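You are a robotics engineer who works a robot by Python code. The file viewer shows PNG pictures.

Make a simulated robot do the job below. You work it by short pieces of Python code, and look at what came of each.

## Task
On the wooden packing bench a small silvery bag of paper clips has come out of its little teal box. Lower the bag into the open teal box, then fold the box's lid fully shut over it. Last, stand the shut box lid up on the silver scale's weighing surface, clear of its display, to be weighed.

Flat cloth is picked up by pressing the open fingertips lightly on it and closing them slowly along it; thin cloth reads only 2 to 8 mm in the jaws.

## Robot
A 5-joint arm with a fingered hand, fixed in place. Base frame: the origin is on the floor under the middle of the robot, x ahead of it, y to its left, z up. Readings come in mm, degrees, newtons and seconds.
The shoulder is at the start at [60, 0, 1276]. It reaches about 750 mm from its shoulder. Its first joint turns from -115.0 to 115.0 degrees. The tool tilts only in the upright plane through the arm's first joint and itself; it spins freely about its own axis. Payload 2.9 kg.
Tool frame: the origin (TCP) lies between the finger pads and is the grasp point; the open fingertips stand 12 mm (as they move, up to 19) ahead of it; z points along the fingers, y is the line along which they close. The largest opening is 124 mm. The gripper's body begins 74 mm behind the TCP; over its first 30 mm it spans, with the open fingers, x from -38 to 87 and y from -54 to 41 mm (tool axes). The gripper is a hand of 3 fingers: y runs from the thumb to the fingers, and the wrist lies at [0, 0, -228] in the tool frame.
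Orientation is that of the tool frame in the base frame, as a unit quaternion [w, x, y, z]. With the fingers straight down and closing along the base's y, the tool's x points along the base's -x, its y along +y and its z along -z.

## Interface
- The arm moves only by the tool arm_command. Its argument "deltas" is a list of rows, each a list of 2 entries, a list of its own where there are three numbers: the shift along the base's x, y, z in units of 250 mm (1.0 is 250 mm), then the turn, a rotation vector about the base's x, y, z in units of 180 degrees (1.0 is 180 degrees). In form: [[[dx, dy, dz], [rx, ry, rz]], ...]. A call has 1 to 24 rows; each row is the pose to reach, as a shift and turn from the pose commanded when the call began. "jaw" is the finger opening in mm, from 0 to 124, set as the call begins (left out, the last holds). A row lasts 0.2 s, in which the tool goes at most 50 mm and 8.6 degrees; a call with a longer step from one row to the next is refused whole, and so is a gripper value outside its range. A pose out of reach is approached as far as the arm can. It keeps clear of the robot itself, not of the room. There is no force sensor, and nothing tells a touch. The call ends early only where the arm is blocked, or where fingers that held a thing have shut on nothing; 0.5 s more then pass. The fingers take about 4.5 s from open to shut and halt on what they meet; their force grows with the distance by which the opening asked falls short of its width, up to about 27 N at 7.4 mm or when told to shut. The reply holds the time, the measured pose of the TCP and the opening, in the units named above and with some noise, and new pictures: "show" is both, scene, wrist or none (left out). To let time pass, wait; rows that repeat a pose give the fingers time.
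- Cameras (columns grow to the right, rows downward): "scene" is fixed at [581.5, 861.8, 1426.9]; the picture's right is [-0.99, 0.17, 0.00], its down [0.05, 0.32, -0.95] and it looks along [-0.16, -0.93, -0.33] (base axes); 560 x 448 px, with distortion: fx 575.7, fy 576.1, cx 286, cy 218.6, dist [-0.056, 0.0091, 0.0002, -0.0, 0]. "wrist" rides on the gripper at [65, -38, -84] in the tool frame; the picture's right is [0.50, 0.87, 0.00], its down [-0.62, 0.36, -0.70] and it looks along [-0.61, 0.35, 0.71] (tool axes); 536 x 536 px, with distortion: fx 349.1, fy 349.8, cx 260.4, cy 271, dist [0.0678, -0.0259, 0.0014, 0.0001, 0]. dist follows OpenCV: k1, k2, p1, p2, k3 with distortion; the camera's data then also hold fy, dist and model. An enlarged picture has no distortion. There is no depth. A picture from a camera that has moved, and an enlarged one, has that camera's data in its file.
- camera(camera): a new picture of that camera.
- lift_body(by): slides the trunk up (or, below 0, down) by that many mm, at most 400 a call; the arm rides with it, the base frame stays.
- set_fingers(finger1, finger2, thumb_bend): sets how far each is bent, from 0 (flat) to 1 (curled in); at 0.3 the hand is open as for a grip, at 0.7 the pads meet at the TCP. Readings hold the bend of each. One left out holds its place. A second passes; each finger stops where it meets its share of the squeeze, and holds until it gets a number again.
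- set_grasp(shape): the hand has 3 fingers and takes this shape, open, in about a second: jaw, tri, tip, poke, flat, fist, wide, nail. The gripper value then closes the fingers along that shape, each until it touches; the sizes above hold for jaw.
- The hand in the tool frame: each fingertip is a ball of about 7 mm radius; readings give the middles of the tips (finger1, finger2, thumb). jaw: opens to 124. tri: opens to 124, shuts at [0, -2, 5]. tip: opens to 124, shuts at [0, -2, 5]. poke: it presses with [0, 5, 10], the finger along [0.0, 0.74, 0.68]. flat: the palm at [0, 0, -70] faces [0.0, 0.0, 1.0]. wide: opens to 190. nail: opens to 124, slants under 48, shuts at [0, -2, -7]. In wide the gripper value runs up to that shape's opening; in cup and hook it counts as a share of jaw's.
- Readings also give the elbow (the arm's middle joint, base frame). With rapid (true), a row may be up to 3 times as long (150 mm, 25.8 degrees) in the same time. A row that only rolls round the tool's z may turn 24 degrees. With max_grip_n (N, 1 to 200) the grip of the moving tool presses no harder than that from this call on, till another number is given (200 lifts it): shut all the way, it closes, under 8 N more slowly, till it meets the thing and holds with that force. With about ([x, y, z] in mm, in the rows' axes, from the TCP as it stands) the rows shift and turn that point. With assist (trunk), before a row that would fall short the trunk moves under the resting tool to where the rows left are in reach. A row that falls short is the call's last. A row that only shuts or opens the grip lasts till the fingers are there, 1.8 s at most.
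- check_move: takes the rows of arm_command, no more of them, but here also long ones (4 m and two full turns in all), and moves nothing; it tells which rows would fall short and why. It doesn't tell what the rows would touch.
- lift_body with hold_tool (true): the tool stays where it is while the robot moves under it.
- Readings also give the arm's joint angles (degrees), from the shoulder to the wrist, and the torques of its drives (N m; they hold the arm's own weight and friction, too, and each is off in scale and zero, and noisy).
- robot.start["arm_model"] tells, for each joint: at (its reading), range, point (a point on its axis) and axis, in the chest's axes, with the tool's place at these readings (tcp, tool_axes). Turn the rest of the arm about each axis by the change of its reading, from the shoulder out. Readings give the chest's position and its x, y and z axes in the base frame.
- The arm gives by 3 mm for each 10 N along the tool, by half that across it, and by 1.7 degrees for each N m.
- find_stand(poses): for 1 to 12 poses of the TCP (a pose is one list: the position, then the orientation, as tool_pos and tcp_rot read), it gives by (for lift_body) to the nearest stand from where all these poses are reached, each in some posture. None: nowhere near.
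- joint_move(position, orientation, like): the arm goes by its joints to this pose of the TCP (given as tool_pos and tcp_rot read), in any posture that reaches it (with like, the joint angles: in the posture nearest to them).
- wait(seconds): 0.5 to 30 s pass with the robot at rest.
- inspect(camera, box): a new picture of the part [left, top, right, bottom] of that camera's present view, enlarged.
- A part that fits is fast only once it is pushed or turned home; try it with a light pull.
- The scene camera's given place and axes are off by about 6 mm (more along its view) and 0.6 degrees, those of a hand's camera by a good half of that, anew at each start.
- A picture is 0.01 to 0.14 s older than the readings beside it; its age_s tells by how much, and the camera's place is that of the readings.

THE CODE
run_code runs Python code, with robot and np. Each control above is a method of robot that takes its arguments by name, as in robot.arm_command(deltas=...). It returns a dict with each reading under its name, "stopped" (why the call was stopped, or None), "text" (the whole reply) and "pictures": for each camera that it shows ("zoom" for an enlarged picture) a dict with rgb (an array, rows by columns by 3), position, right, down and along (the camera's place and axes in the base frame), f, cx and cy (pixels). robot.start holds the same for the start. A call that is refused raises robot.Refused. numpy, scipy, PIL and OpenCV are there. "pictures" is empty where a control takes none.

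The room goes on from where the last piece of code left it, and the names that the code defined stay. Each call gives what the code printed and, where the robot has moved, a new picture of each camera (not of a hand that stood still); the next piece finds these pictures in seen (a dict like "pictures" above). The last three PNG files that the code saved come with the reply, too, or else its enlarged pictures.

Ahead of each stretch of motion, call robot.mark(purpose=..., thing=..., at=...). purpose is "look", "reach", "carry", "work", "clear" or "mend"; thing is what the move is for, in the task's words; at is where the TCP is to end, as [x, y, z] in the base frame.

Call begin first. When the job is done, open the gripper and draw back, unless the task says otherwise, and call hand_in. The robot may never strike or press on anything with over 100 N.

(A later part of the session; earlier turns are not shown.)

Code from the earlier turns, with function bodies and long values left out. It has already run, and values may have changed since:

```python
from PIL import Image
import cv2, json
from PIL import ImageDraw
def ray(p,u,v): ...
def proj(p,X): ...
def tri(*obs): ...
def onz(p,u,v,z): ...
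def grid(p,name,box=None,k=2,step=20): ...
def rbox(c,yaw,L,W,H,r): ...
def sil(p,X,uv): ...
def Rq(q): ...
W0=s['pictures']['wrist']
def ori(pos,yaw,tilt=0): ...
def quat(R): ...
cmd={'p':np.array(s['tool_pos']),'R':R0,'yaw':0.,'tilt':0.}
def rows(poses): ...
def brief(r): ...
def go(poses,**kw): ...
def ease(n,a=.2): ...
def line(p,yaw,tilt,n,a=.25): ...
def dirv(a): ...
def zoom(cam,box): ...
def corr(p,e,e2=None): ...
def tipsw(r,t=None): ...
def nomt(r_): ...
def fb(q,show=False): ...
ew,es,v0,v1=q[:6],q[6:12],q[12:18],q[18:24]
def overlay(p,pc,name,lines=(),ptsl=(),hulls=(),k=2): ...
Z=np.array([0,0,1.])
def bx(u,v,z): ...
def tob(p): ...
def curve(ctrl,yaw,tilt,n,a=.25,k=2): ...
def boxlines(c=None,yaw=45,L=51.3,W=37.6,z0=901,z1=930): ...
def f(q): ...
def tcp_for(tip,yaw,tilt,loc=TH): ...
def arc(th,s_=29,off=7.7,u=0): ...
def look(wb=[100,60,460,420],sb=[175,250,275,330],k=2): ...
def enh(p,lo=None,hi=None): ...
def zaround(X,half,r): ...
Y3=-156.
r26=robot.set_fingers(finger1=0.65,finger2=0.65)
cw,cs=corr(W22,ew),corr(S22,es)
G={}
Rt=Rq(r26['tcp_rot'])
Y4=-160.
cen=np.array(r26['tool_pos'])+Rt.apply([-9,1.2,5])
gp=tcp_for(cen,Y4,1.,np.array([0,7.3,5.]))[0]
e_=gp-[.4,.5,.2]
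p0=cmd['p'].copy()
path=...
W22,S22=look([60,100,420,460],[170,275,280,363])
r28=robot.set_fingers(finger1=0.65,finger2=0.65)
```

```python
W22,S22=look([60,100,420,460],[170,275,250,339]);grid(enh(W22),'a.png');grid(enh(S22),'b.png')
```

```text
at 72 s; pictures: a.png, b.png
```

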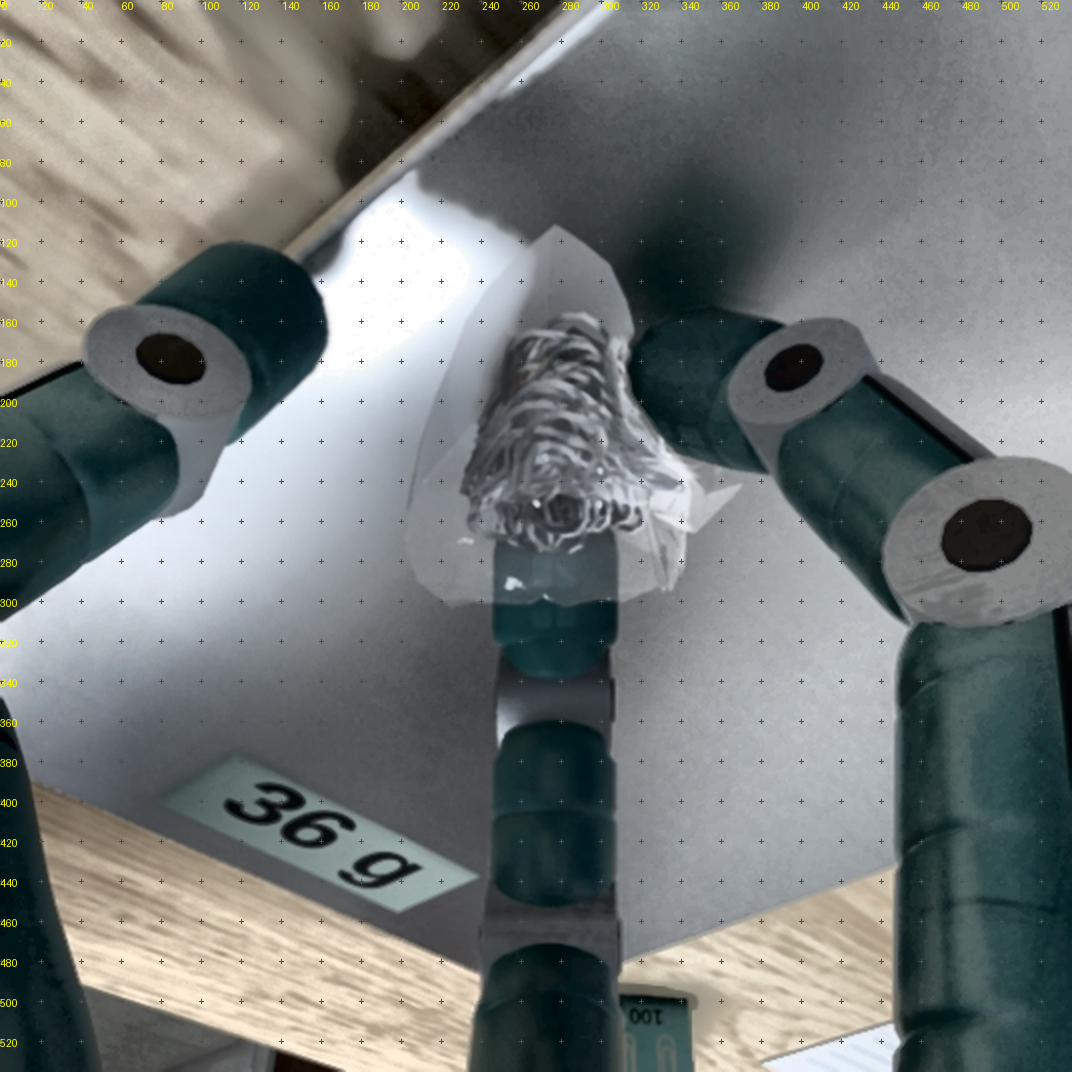

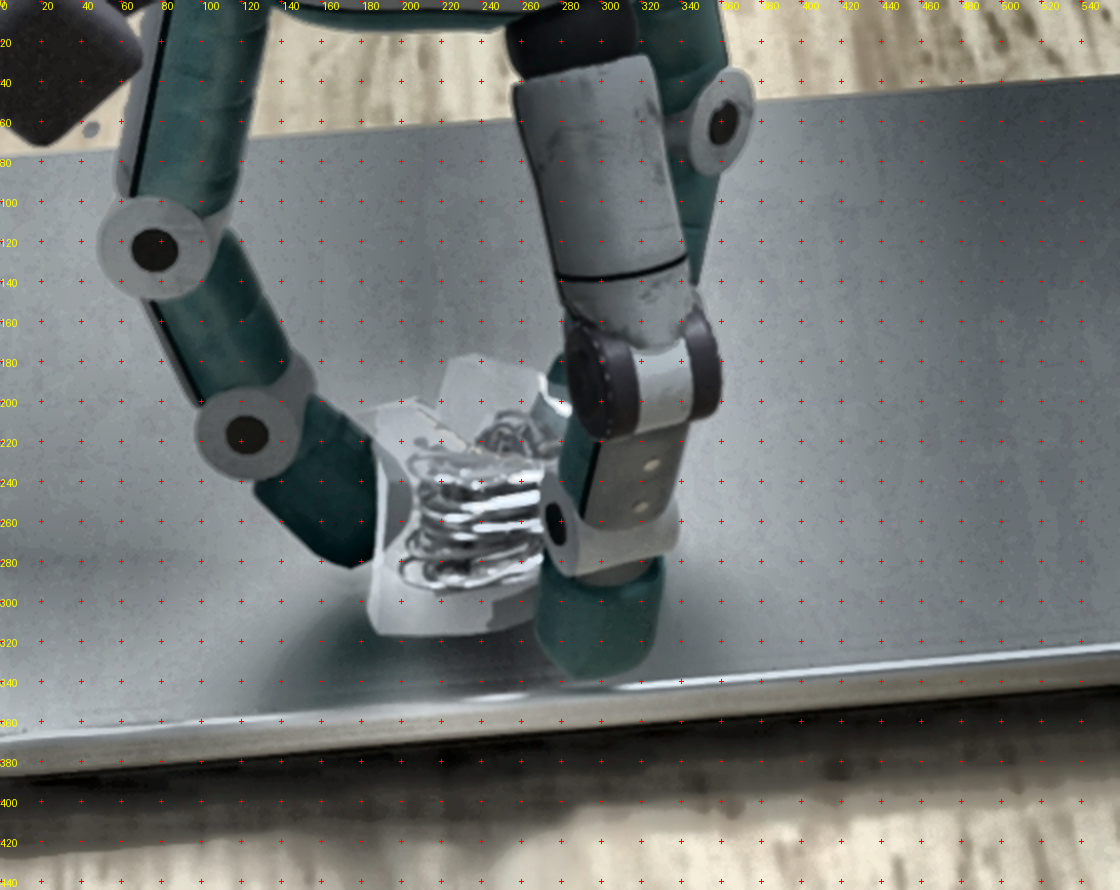

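```python
robot.mark(purpose='mend',thing='bag of paper clips',at=bx(0,-6,940).tolist())
r29=go(curve([cmd['p']+[0,0,16],cmd['p']+[-5,-8,28]],Y4,1,7,.45),show='both')
W24,S24=look([130,130,390,390],[170,260,250,324]);grid(enh(W24),'a.png');grid(enh(S24),'b.png')
```

```text
{'stopped': None, 'clock': 73.3, 'tool_pos': [571.2, -74.1, 963.3], 'tcp_rot': [0.003, 0.985, 0.175, 0.009], 'width': 28.4, 'bend': [0.65, 0.65, 0.53], 'fingertips': [[12.6, 6.6, 5.5], [-12.9, 6.5, 4.5], [-0.1, -34.1, 4.8]], 'joint angles': [8.4, 70.6, 0.0, 40.4, 0.0, 67.9, 61.4], 'joint torques': [0.42, -11.72, 0.22, -2.53, 0.03, -0.08, -0.04], 'chest position': [1.3, 0.2, 1175.8]}
cmd [571.1 -75.1 962.3] -160.0 1.0
at 73 s; pictures: scene, wrist, a.png, b.png
```

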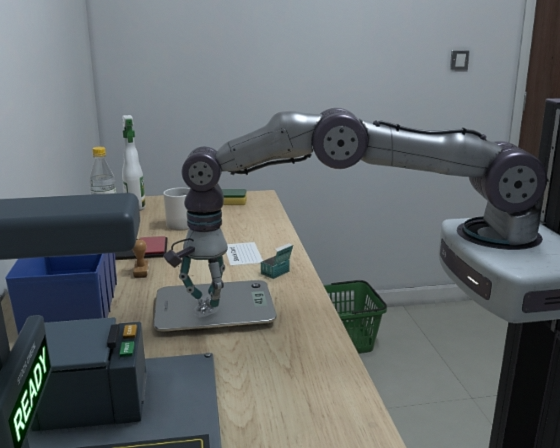

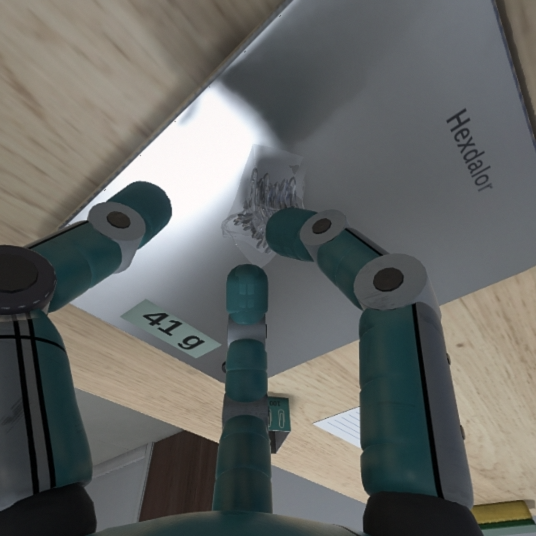

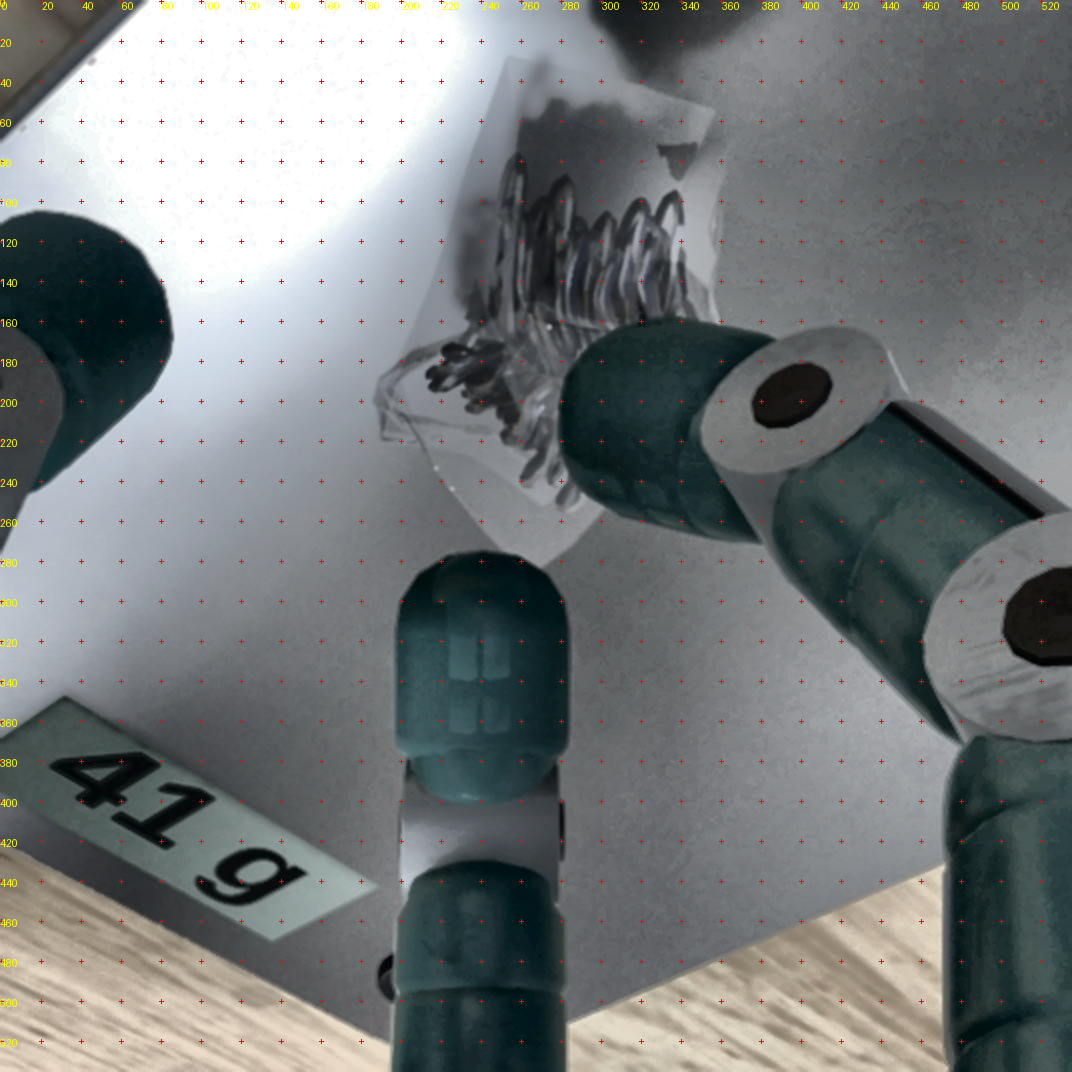

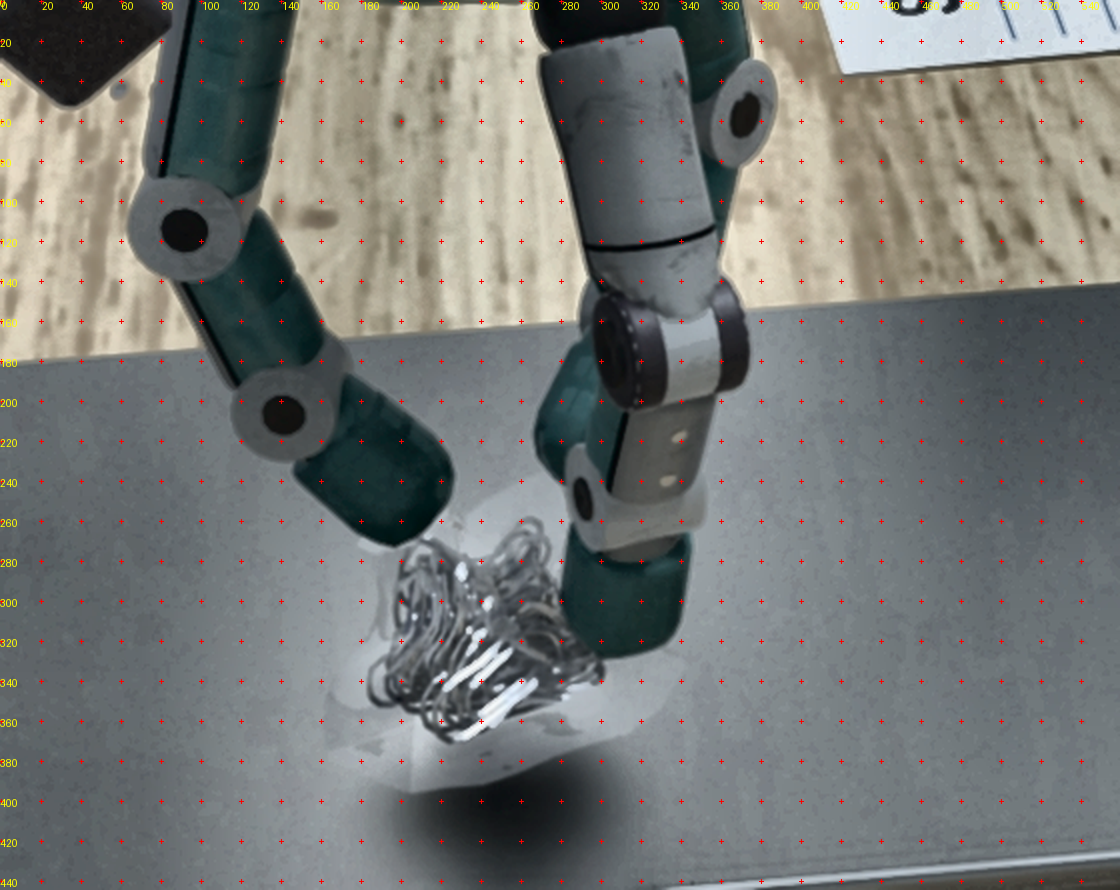

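```python
robot.mark(purpose='mend',thing='bag of paper clips',at=(cmd['p']+[0,0,12]).tolist())
r30=go(line(cmd['p']+[0,0,12],Y4,1,7,.45),jaw=72,show='both')
```

```text
{'stopped': None, 'clock': 75.3, 'tool_pos': [571.4, -73.3, 974.8], 'tcp_rot': [0.004, 0.985, 0.175, 0.009], 'width': 72.0, 'bend': [0.47, 0.47, 0.47], 'fingertips': [[37.1, 20.7, 5.2], [-37.1, 21.6, 4.3], [-0.4, -43.1, 4.8]], 'joint angles': [8.4, 69.6, 0.0, 39.8, 0.0, 69.5, 61.5], 'joint torques': [0.22, -11.66, 0.17, -2.51, 0.0, -0.11, -0.02], 'chest position': [1.4, 0.2, 1175.8]}
cmd [571.1 -75.1 974.3] -160.0 1.0
at 75 s; pictures: scene, wrist
```

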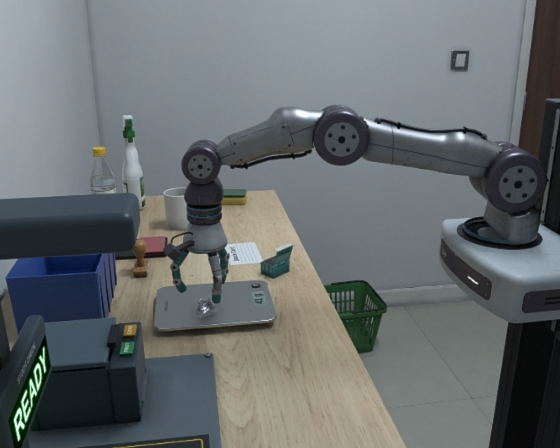

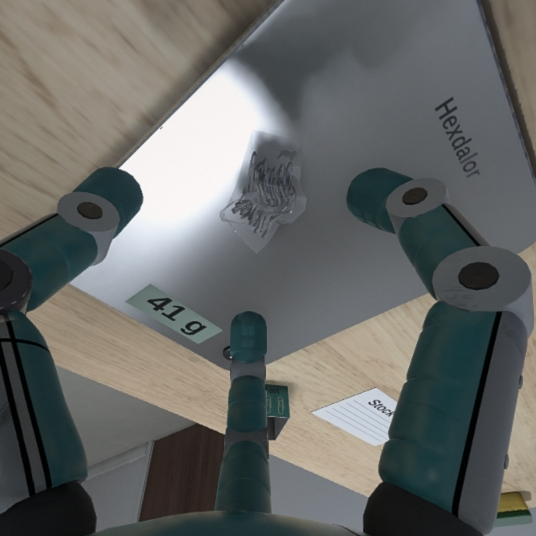

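```python
W24=zoom('wrist',[180,100,350,270]);S24=zoom('scene',[180,285,230,325]);grid(enh(W24),'a.png');grid(enh(S24),'b.png')
```

```text
at 75 s; pictures: a.png, b.png
```

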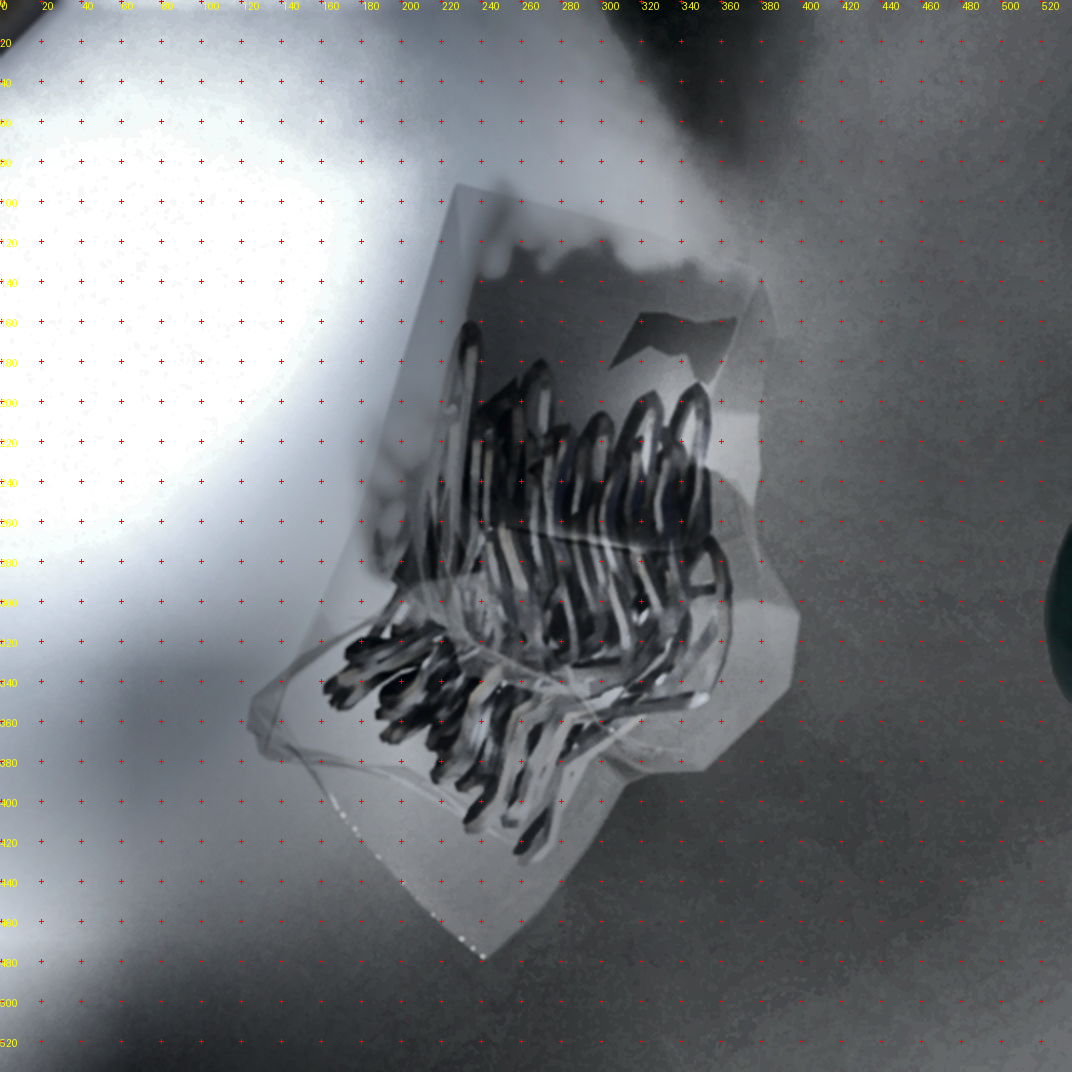

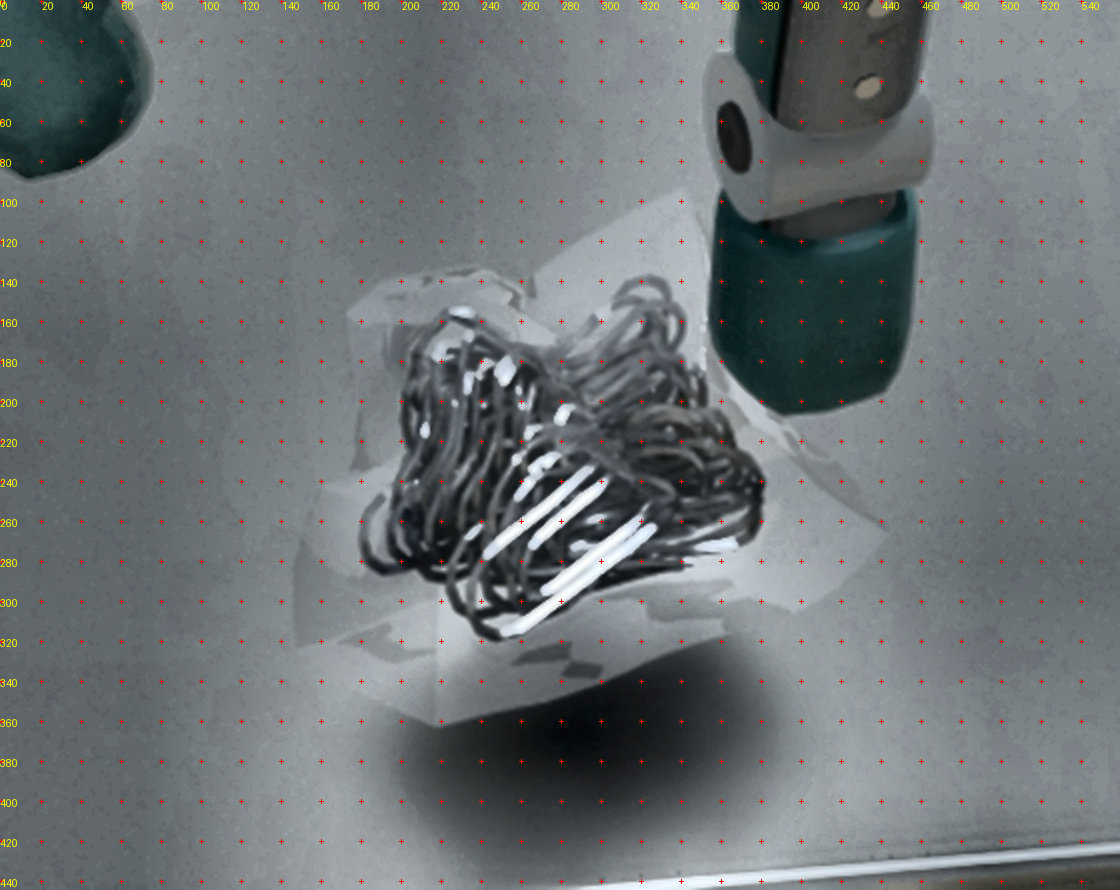

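```python
cw,cs=corr(W24,ew),corr(S24,es);G={}
for n_,a,c in [('p1',(228,91),(218,362)),('p2',(380,137),(147,323)),('p3',(242,479),(341,93)),('p4',(399,305),(172,155)),('p5',(133,377),(443,266)),('p6',(124,360),(392,212)),('p7',(352,384),(240,132)),('p8',(313,390),(266,140)),('clipA',(234,161),(248,318)),('clipB',(262,428),(320,137)),('clipC',(349,349),(230,155)),('clipD',(349,191),(180,275))]:
    x,e=tri((cw,*a),(cs,*c));G[n_]=x;print(n_,x,e)
A_=np.array(list(G.values()))
for a in range(15,70,5):
    u=A_@dirv(a);v=A_@dirv(a-90);c=(u.max()+u.min())/2*dirv(a)+(v.max()+v.min())/2*dirv(a-90)
    print(a,np.ptp(u).round(1),np.ptp(v).round(1),c.round(1))
def carve(views,cen,half=32,z0=920,z1=960,ang=0,name='a.png',zs=None,extra=None):
    g=np.arange(-half,half+.1,.5);uu,vv=np.meshgrid(g,g);tiles=[]
    for z in zs:
        Xs=np.array([cen[0],cen[1],z])+uu.reshape(-1,1)*dirv(ang)+vv.reshape(-1,1)*dirv(ang-90);ok=np.ones(len(Xs),bool)
        for c,poly in views:
            m=np.zeros((700,700),np.uint8);cv2.fillPoly(m,[np.array(poly,np.int32)],1);uv=np.clip(proj(c,Xs).round().astype(int),0,699);ok&=m[uv[:,1],uv[:,0]]>0
        im=Image.fromarray((ok.reshape(uu.shape)*170+40).astype(np.uint8)).convert('RGB').resize((len(g)*2,)*2);d=ImageDraw.Draw(im);d.text((2,2),str(z),fill=(255,255,0))
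        k=4;o=half*k+1;d.rectangle([o-25*k,o-18.2*k,o+25*k,o+18.2*k],outline=(255,0,0));d.line([o-4,o,o+4,o],fill=(255,0,0));d.line([o,o-4,o,o+4],fill=(255,0,0));tiles.append(np.array(im))
    Image.fromarray(np.vstack([np.hstack(tiles[:4]),np.hstack(tiles[4:8])])).save(name)
pW=[(228,91),(300,108),(380,137),(388,165),(378,265),(399,305),(395,342),(352,384),(313,390),(275,452),(242,479),(200,440),(147,380),(133,377),(123,355),(145,330),(175,265)]
pS=[(218,362),(147,323),(146,280),(160,243),(175,232),(180,190),(172,155),(190,138),(240,131),(266,140),(290,118),(341,93),(355,140),(360,180),(400,215),(443,266),(398,305),(362,318),(290,345)]
carve([(cw,pW),(cs,pS)],(578,-79),ang=35,zs=[921,925,929,933,937,941,945,949])
```

```text
p1 [586.3 -62.1 920.6] [0.4, 0.4]
p2 [597.3 -80.  919.1] [0.2, 0.2]
p3 [563.8 -91.3 952.4] [0.2, 0.2]
p4 [591.9 -87.  945.5] [0.4, 0.4]
p5 [548.3 -84.8 922.8] [0.2, 0.2]
p6 [557.1 -74.9 938.2] [0.5, 0.5]
p7 [580.7 -92.7 945.8] [0.4, 0.4]
p8 [576.4 -90.5 945.2] [0.2, 0.2]
clipA [581.6 -68.4 924.5] [0.9, 0.9]
clipB [567.4 -91.2 944.8] [0.0, 0.0]
clipC [582.6 -89.7 943.2] [0.5, 0.5]
clipD [591.6 -79.6 927.5] [0.3, 0.3]
15 48.6 28.1 [572.3 -80.4   0. ]
20 47.7 26.8 [572.4 -81.4   0. ]
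25 46.4 26.1 [572.6 -82.1   0. ]
30 44.8 27.9 [572.6 -82.    0. ]
35 44.1 29.9 [573.2 -81.9   0. ]
40 43.7 31.6 [574.  -81.4   0. ]
45 42.9 33.2 [574.7 -80.8   0. ]
50 41.8 34.8 [575.1 -80.    0. ]
55 40.4 37.4 [575.2 -79.    0. ]
60 38.7 40.0 [575.3 -78.1   0. ]
65 36.6 42.4 [575.2 -77.2   0. ]
at 75 s; pictures: a.png
```

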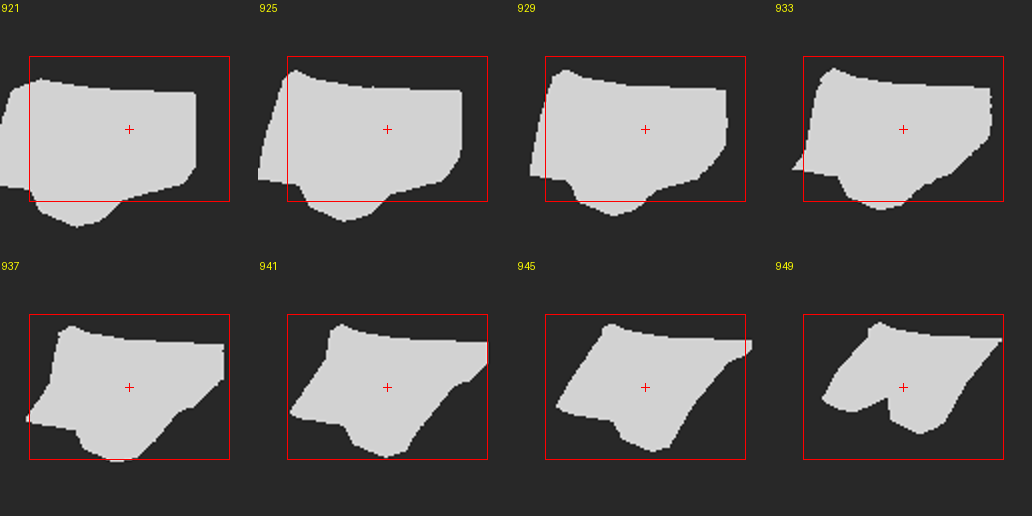

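```python
print('bin',onz(corr(W0,ew,v0),159,324,901))
b3=np.array([573.2,-81.7,0]);Ub,Vb=dirv(28),dirv(-62);Mb=np.stack([Ub,Vb,Z],1)
Y5=-212.
e_=b3-12*Vb+934.1*Z-[.4,.8,0]
robot.mark(purpose='mend',thing='bag of paper clips',at=e_.tolist())
r=robot.set_fingers(finger2=0.657,thumb_bend=0.657);brief(r)
r31=go(line(e_-5*Vb+34*Z,Y5,0,9,.3),show='both')
print(((tipsw(r31)-b3)@Mb).round(1))
W25,S25=look([130,80,430,380],[170,265,250,329]);grid(enh(W25),'a.png');grid(enh(S25),'b.png')
```

```text
bin [ 757.4 -282.7  901. ]
{'stopped': None, 'clock': 76.6, 'tool_pos': [571.3, -73.2, 974.6], 'tcp_rot': [0.003, 0.985, 0.175, 0.009], 'width': 42.5, 'bend': [0.47, 0.54, 0.61], 'fingertips': [[37.1, 20.7, 5.2], [-26.9, 15.7, 6.3], [-0.3, -23.2, 6.2]], 'joint angles': [8.4, 69.6, 0.0, 39.8, 0.0, 69.5, 61.5], 'joint torques': [0.31, -11.66, 0.35, -2.46, 0.01, -0.17, -0.02], 'chest position': [1.4, 0.2, 1175.8]}
{'stopped': None, 'clock': 78.9, 'tool_pos': [564.9, -67.3, 967.2], 'tcp_rot': [0.002, 0.961, -0.275, 0.0], 'width': 36.4, 'bend': [0.47, 0.65, 0.65], 'fingertips': [[37.1, 20.7, 5.2], [-13.0, 7.6, 5.0], [0.2, -13.9, 5.0]], 'joint angles': [7.7, 68.7, 0.0, 43.4, 0.0, 67.8, 114.3], 'joint torques': [0.56, -11.74, 0.14, -2.62, 0.0, -0.09, -0.05], 'chest position': [1.4, 0.2, 1175.8]}
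cmd [564.8 -67.5 968.1] -212.0 0.0
[[  0.1  25.9 962.1]
 [-13.7 -24.  962.2]
 [ 11.5 -23.4 962.1]]
at 79 s; pictures: scene, wrist, a.png, b.png
```

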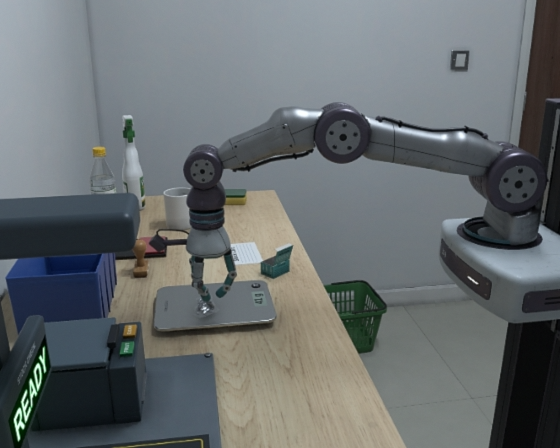

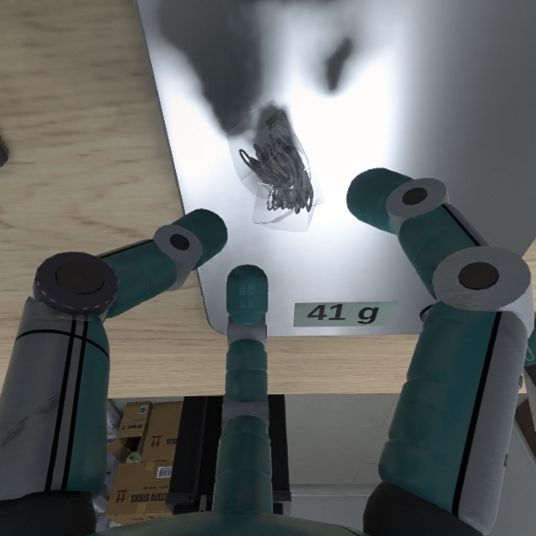

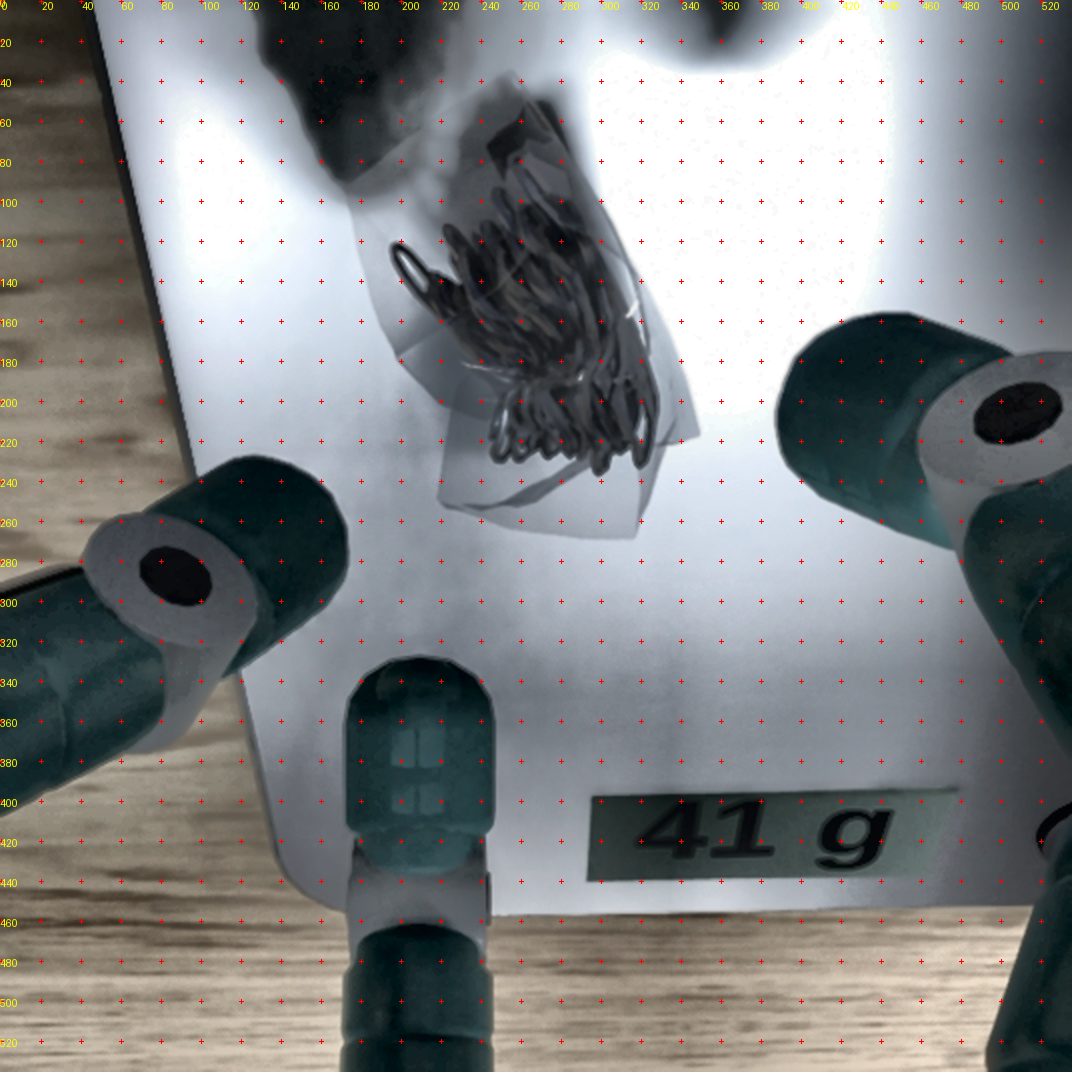

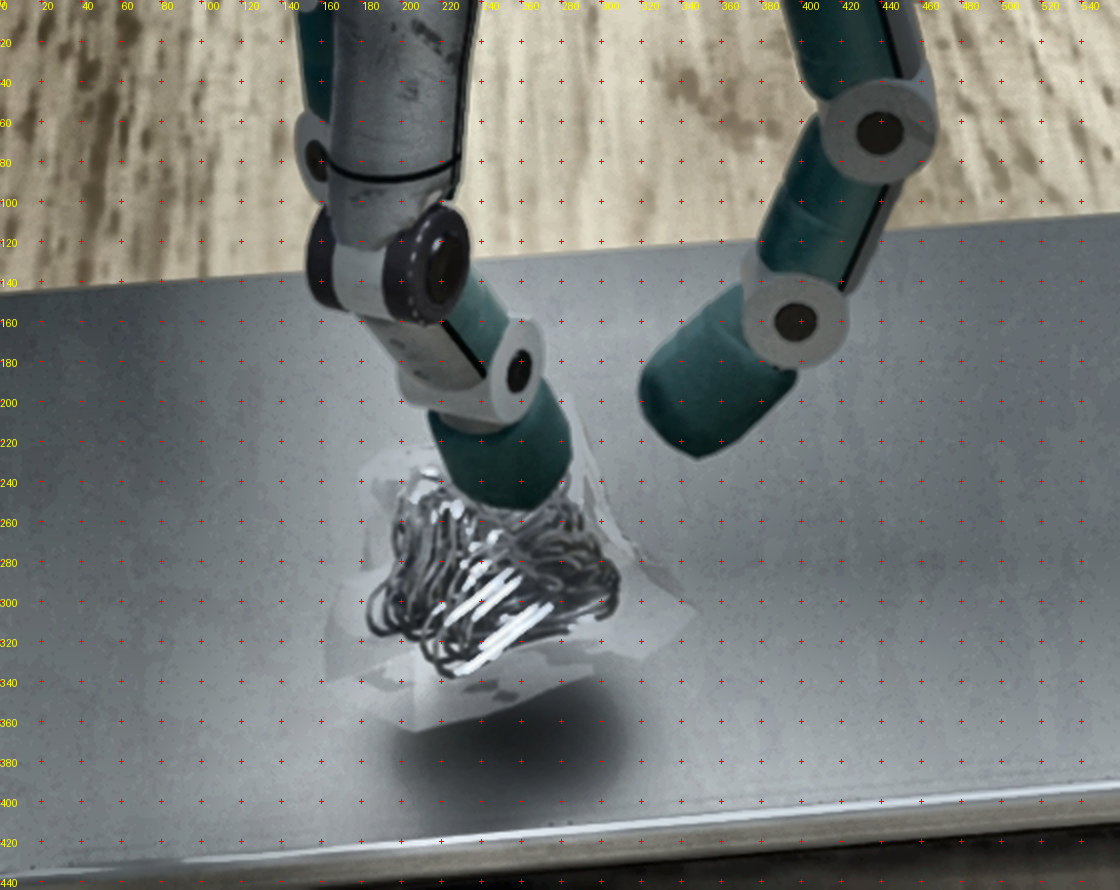

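```python
c2=corr(W25,ew)
pW2=[(255,33),(275,50),(290,90),(315,125),(338,175),(349,216),(332,222),(318,268),(270,266),(240,255),(218,250),(222,202),(198,178),(183,150),(171,92),(215,62)]
for k,v in G.items(): print(k,((v-b3)@Mb).round(1),proj(c2,v).round())
carve([(cw,pW),(cs,pS),(c2,pW2)],b3,ang=28,zs=[921,925,929,933,937,941,945,949])
print(((onz(c2,349,216,921)-b3)@Mb).round(1),((onz(c2,349,216,928)-b3)@Mb).round(1))
```

```text
p1 [ 20.8 -11.2 920.6] [[175.  89.]]
p2 [ 22.1   9.8 919.1] [[259.  29.]]
p3 [-12.8   4.1 952.4] [[321. 264.]]
p4 [ 14.   13.5 945.5] [[303. 114.]]
p5 [-23.4  -9.  922.8] [[279. 240.]]
p6 [-11.  -13.6 938.2] [[239. 250.]]
p7 [  1.5  13.2 945.8] [[331. 171.]]
p8 [ -1.3   9.3 945.2] [[317. 189.]]
clipA [ 13.7  -7.8 924.5] [[205. 118.]]
clipB [ -9.6   5.7 944.8] [[318. 227.]]
clipC [  4.5  11.5 943.2] [[314. 155.]]
clipD [ 17.2   6.8 927.5] [[258.  75.]]
[-26.8   8.9 921. ] [-22.    9.8 928. ]
at 79 s; pictures: a.png
```

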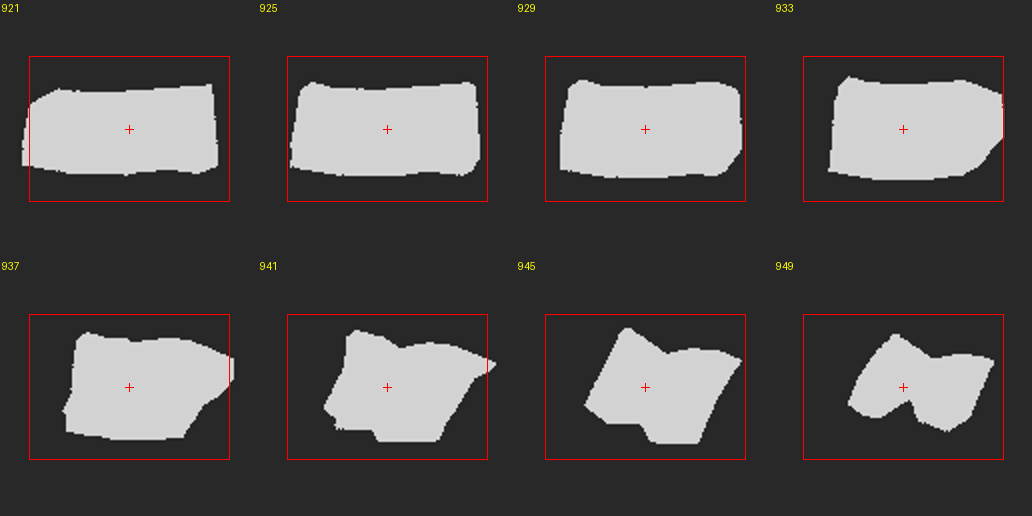

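```python
e2=e_+.5*Ub
r32=go(curve([e2-5*Vb+2*Z,e2],Y5,0,6,.4),show='both')
print(((tipsw(r32)-b3)@Mb).round(1))
if tipsw(r32)[0][2]>928.7:
    r33=robot.set_fingers(finger1=0.655);brief(r33)
```

```text
{'stopped': None, 'clock': 80.3, 'tool_pos': [568.8, -71.8, 934.2], 'tcp_rot': [0.001, 0.961, -0.275, -0.001], 'width': 36.4, 'bend': [0.47, 0.65, 0.65], 'fingertips': [[37.1, 20.7, 5.2], [-13.0, 7.6, 5.0], [0.2, -13.9, 5.0]], 'joint angles': [8.1, 73.8, 0.0, 40.3, 0.0, 65.8, 113.7], 'joint torques': [0.35, -12.08, 0.23, -2.19, 0.01, -0.27, -0.03], 'chest position': [1.5, 0.2, 1175.8]}
cmd [567.6 -71.7 934.1] -212.0 0.0
[[  1.4  31.7 929. ]
 [-12.3 -18.3 929.2]
 [ 12.9 -17.6 929.2]]
{'stopped': None, 'clock': 81.6, 'tool_pos': [568.8, -71.8, 934.6], 'tcp_rot': [0.002, 0.961, -0.275, 0.0], 'width': 25.0, 'bend': [0.54, 0.65, 0.65], 'fingertips': [[27.0, 15.1, 7.5], [-13.0, 7.6, 5.0], [0.2, -13.9, 5.0]], 'joint angles': [8.1, 73.8, 0.0, 40.4, 0.0, 65.7, 113.7], 'joint torques': [0.25, -11.67, 0.19, -2.33, 0.01, -0.18, -0.02], 'chest position': [1.4, 0.2, 1175.8]}
at 82 s; pictures: scene, wrist
```

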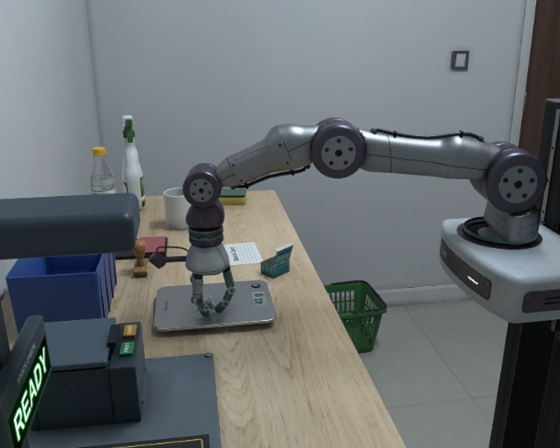

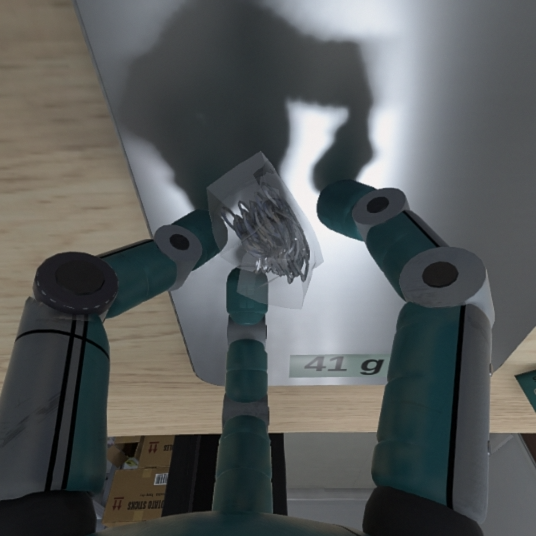

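```python
W25,S25=look([110,120,410,420],[170,275,250,339]);grid(enh(W25),'a.png');grid(enh(S25),'b.png');Image.fromarray(zoom('scene',[235,272,290,316])['rgb']).save('c.png')
```

```text
at 82 s; pictures: a.png, b.png, c.png
```

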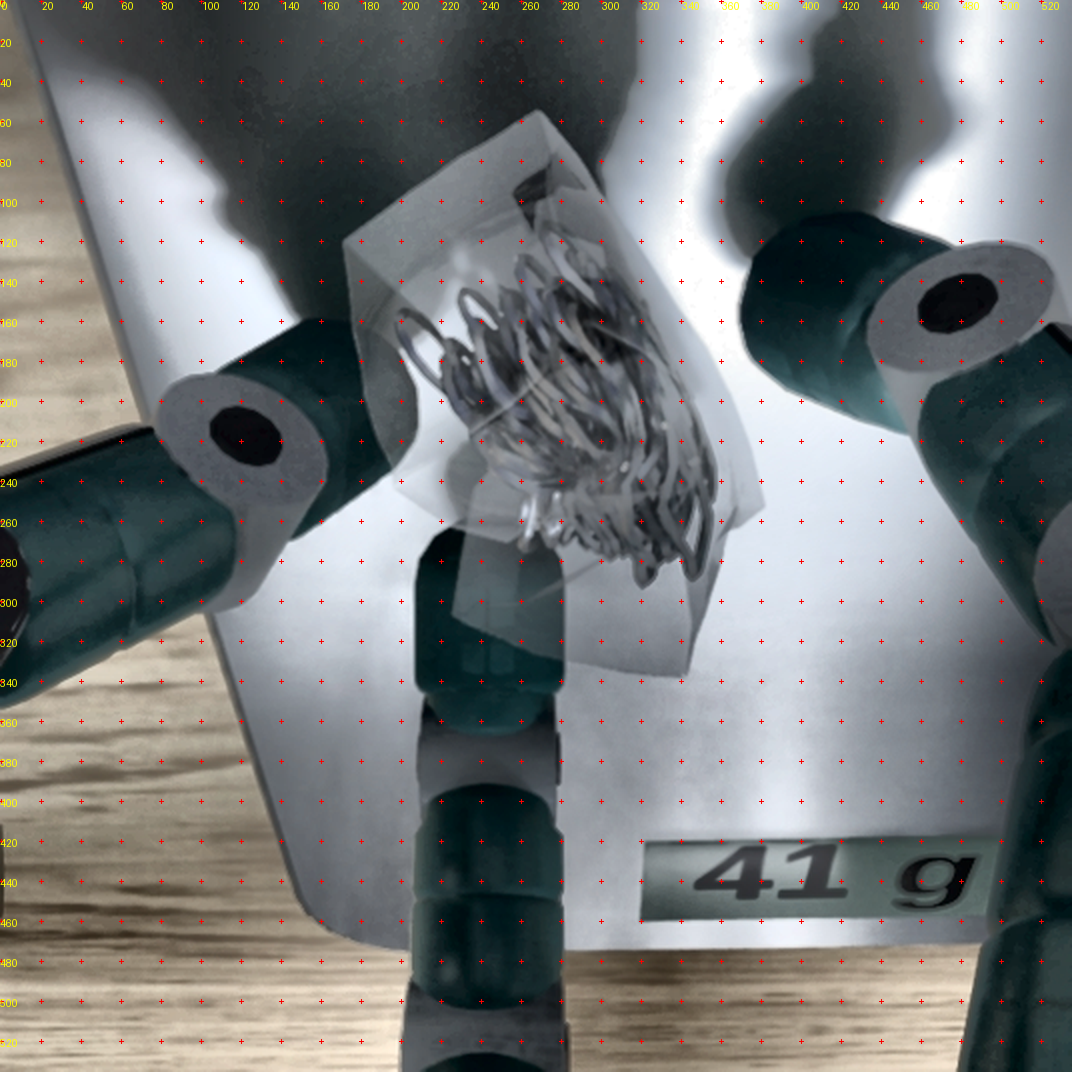

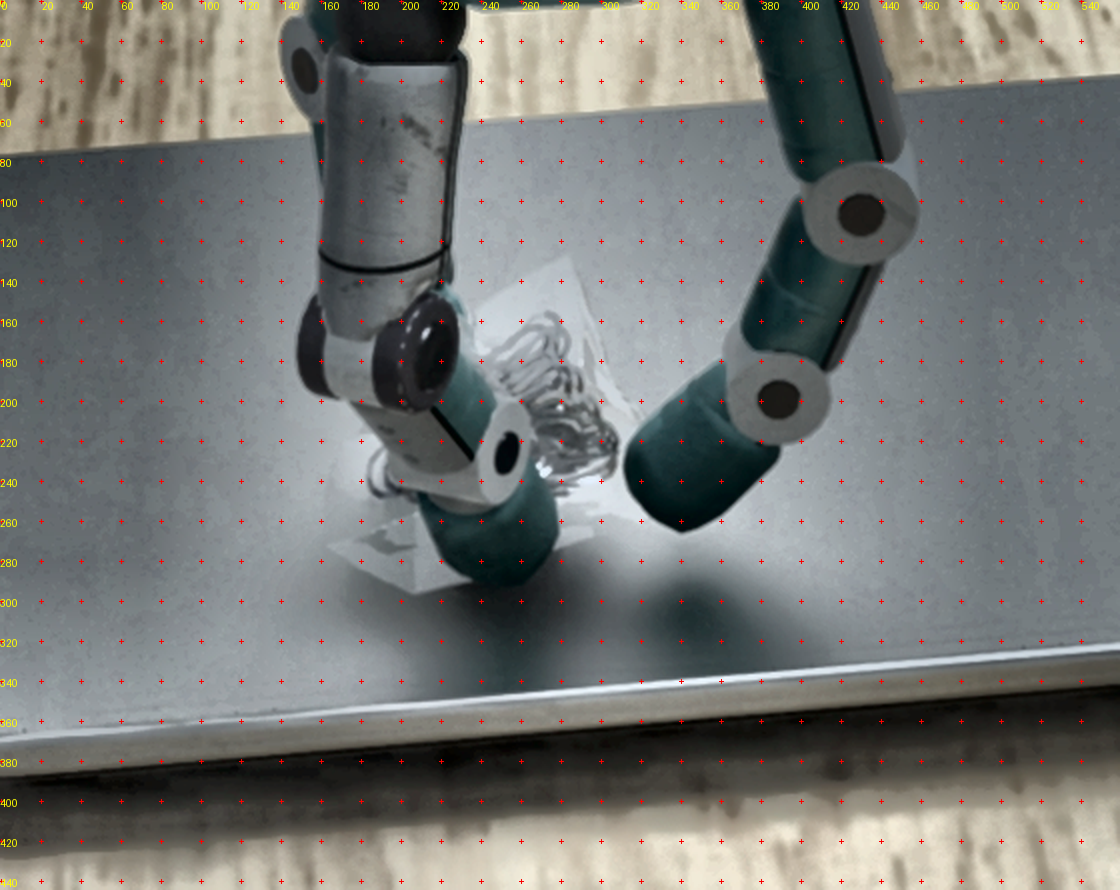

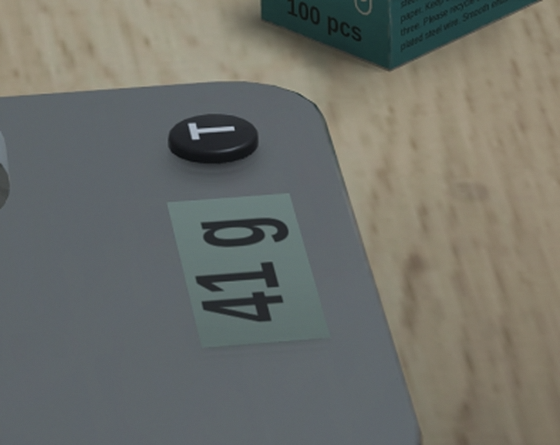

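```python
r33=robot.wait(seconds=1.5);brief(r33)
W25,S25=look([110,120,410,420],[170,275,250,339]);grid(enh(W25),'a.png');grid(enh(S25),'b.png')
```

```text
{'stopped': None, 'clock': 83.1, 'tool_pos': [568.8, -71.8, 934.5], 'tcp_rot': [0.002, 0.961, -0.275, 0.0], 'width': 11.6, 'bend': [0.63, 0.65, 0.65], 'fingertips': [[14.2, 7.7, 5.2], [-13.0, 7.6, 5.0], [0.2, -13.9, 5.0]], 'joint angles': [8.1, 73.8, 0.0, 40.4, 0.0, 65.7, 113.7], 'joint torques': [0.15, -11.73, 0.27, -2.34, 0.03, -0.16, -0.02], 'chest position': [1.4, 0.2, 1175.8]}
at 83 s; pictures: scene, wrist, a.png, b.png
```

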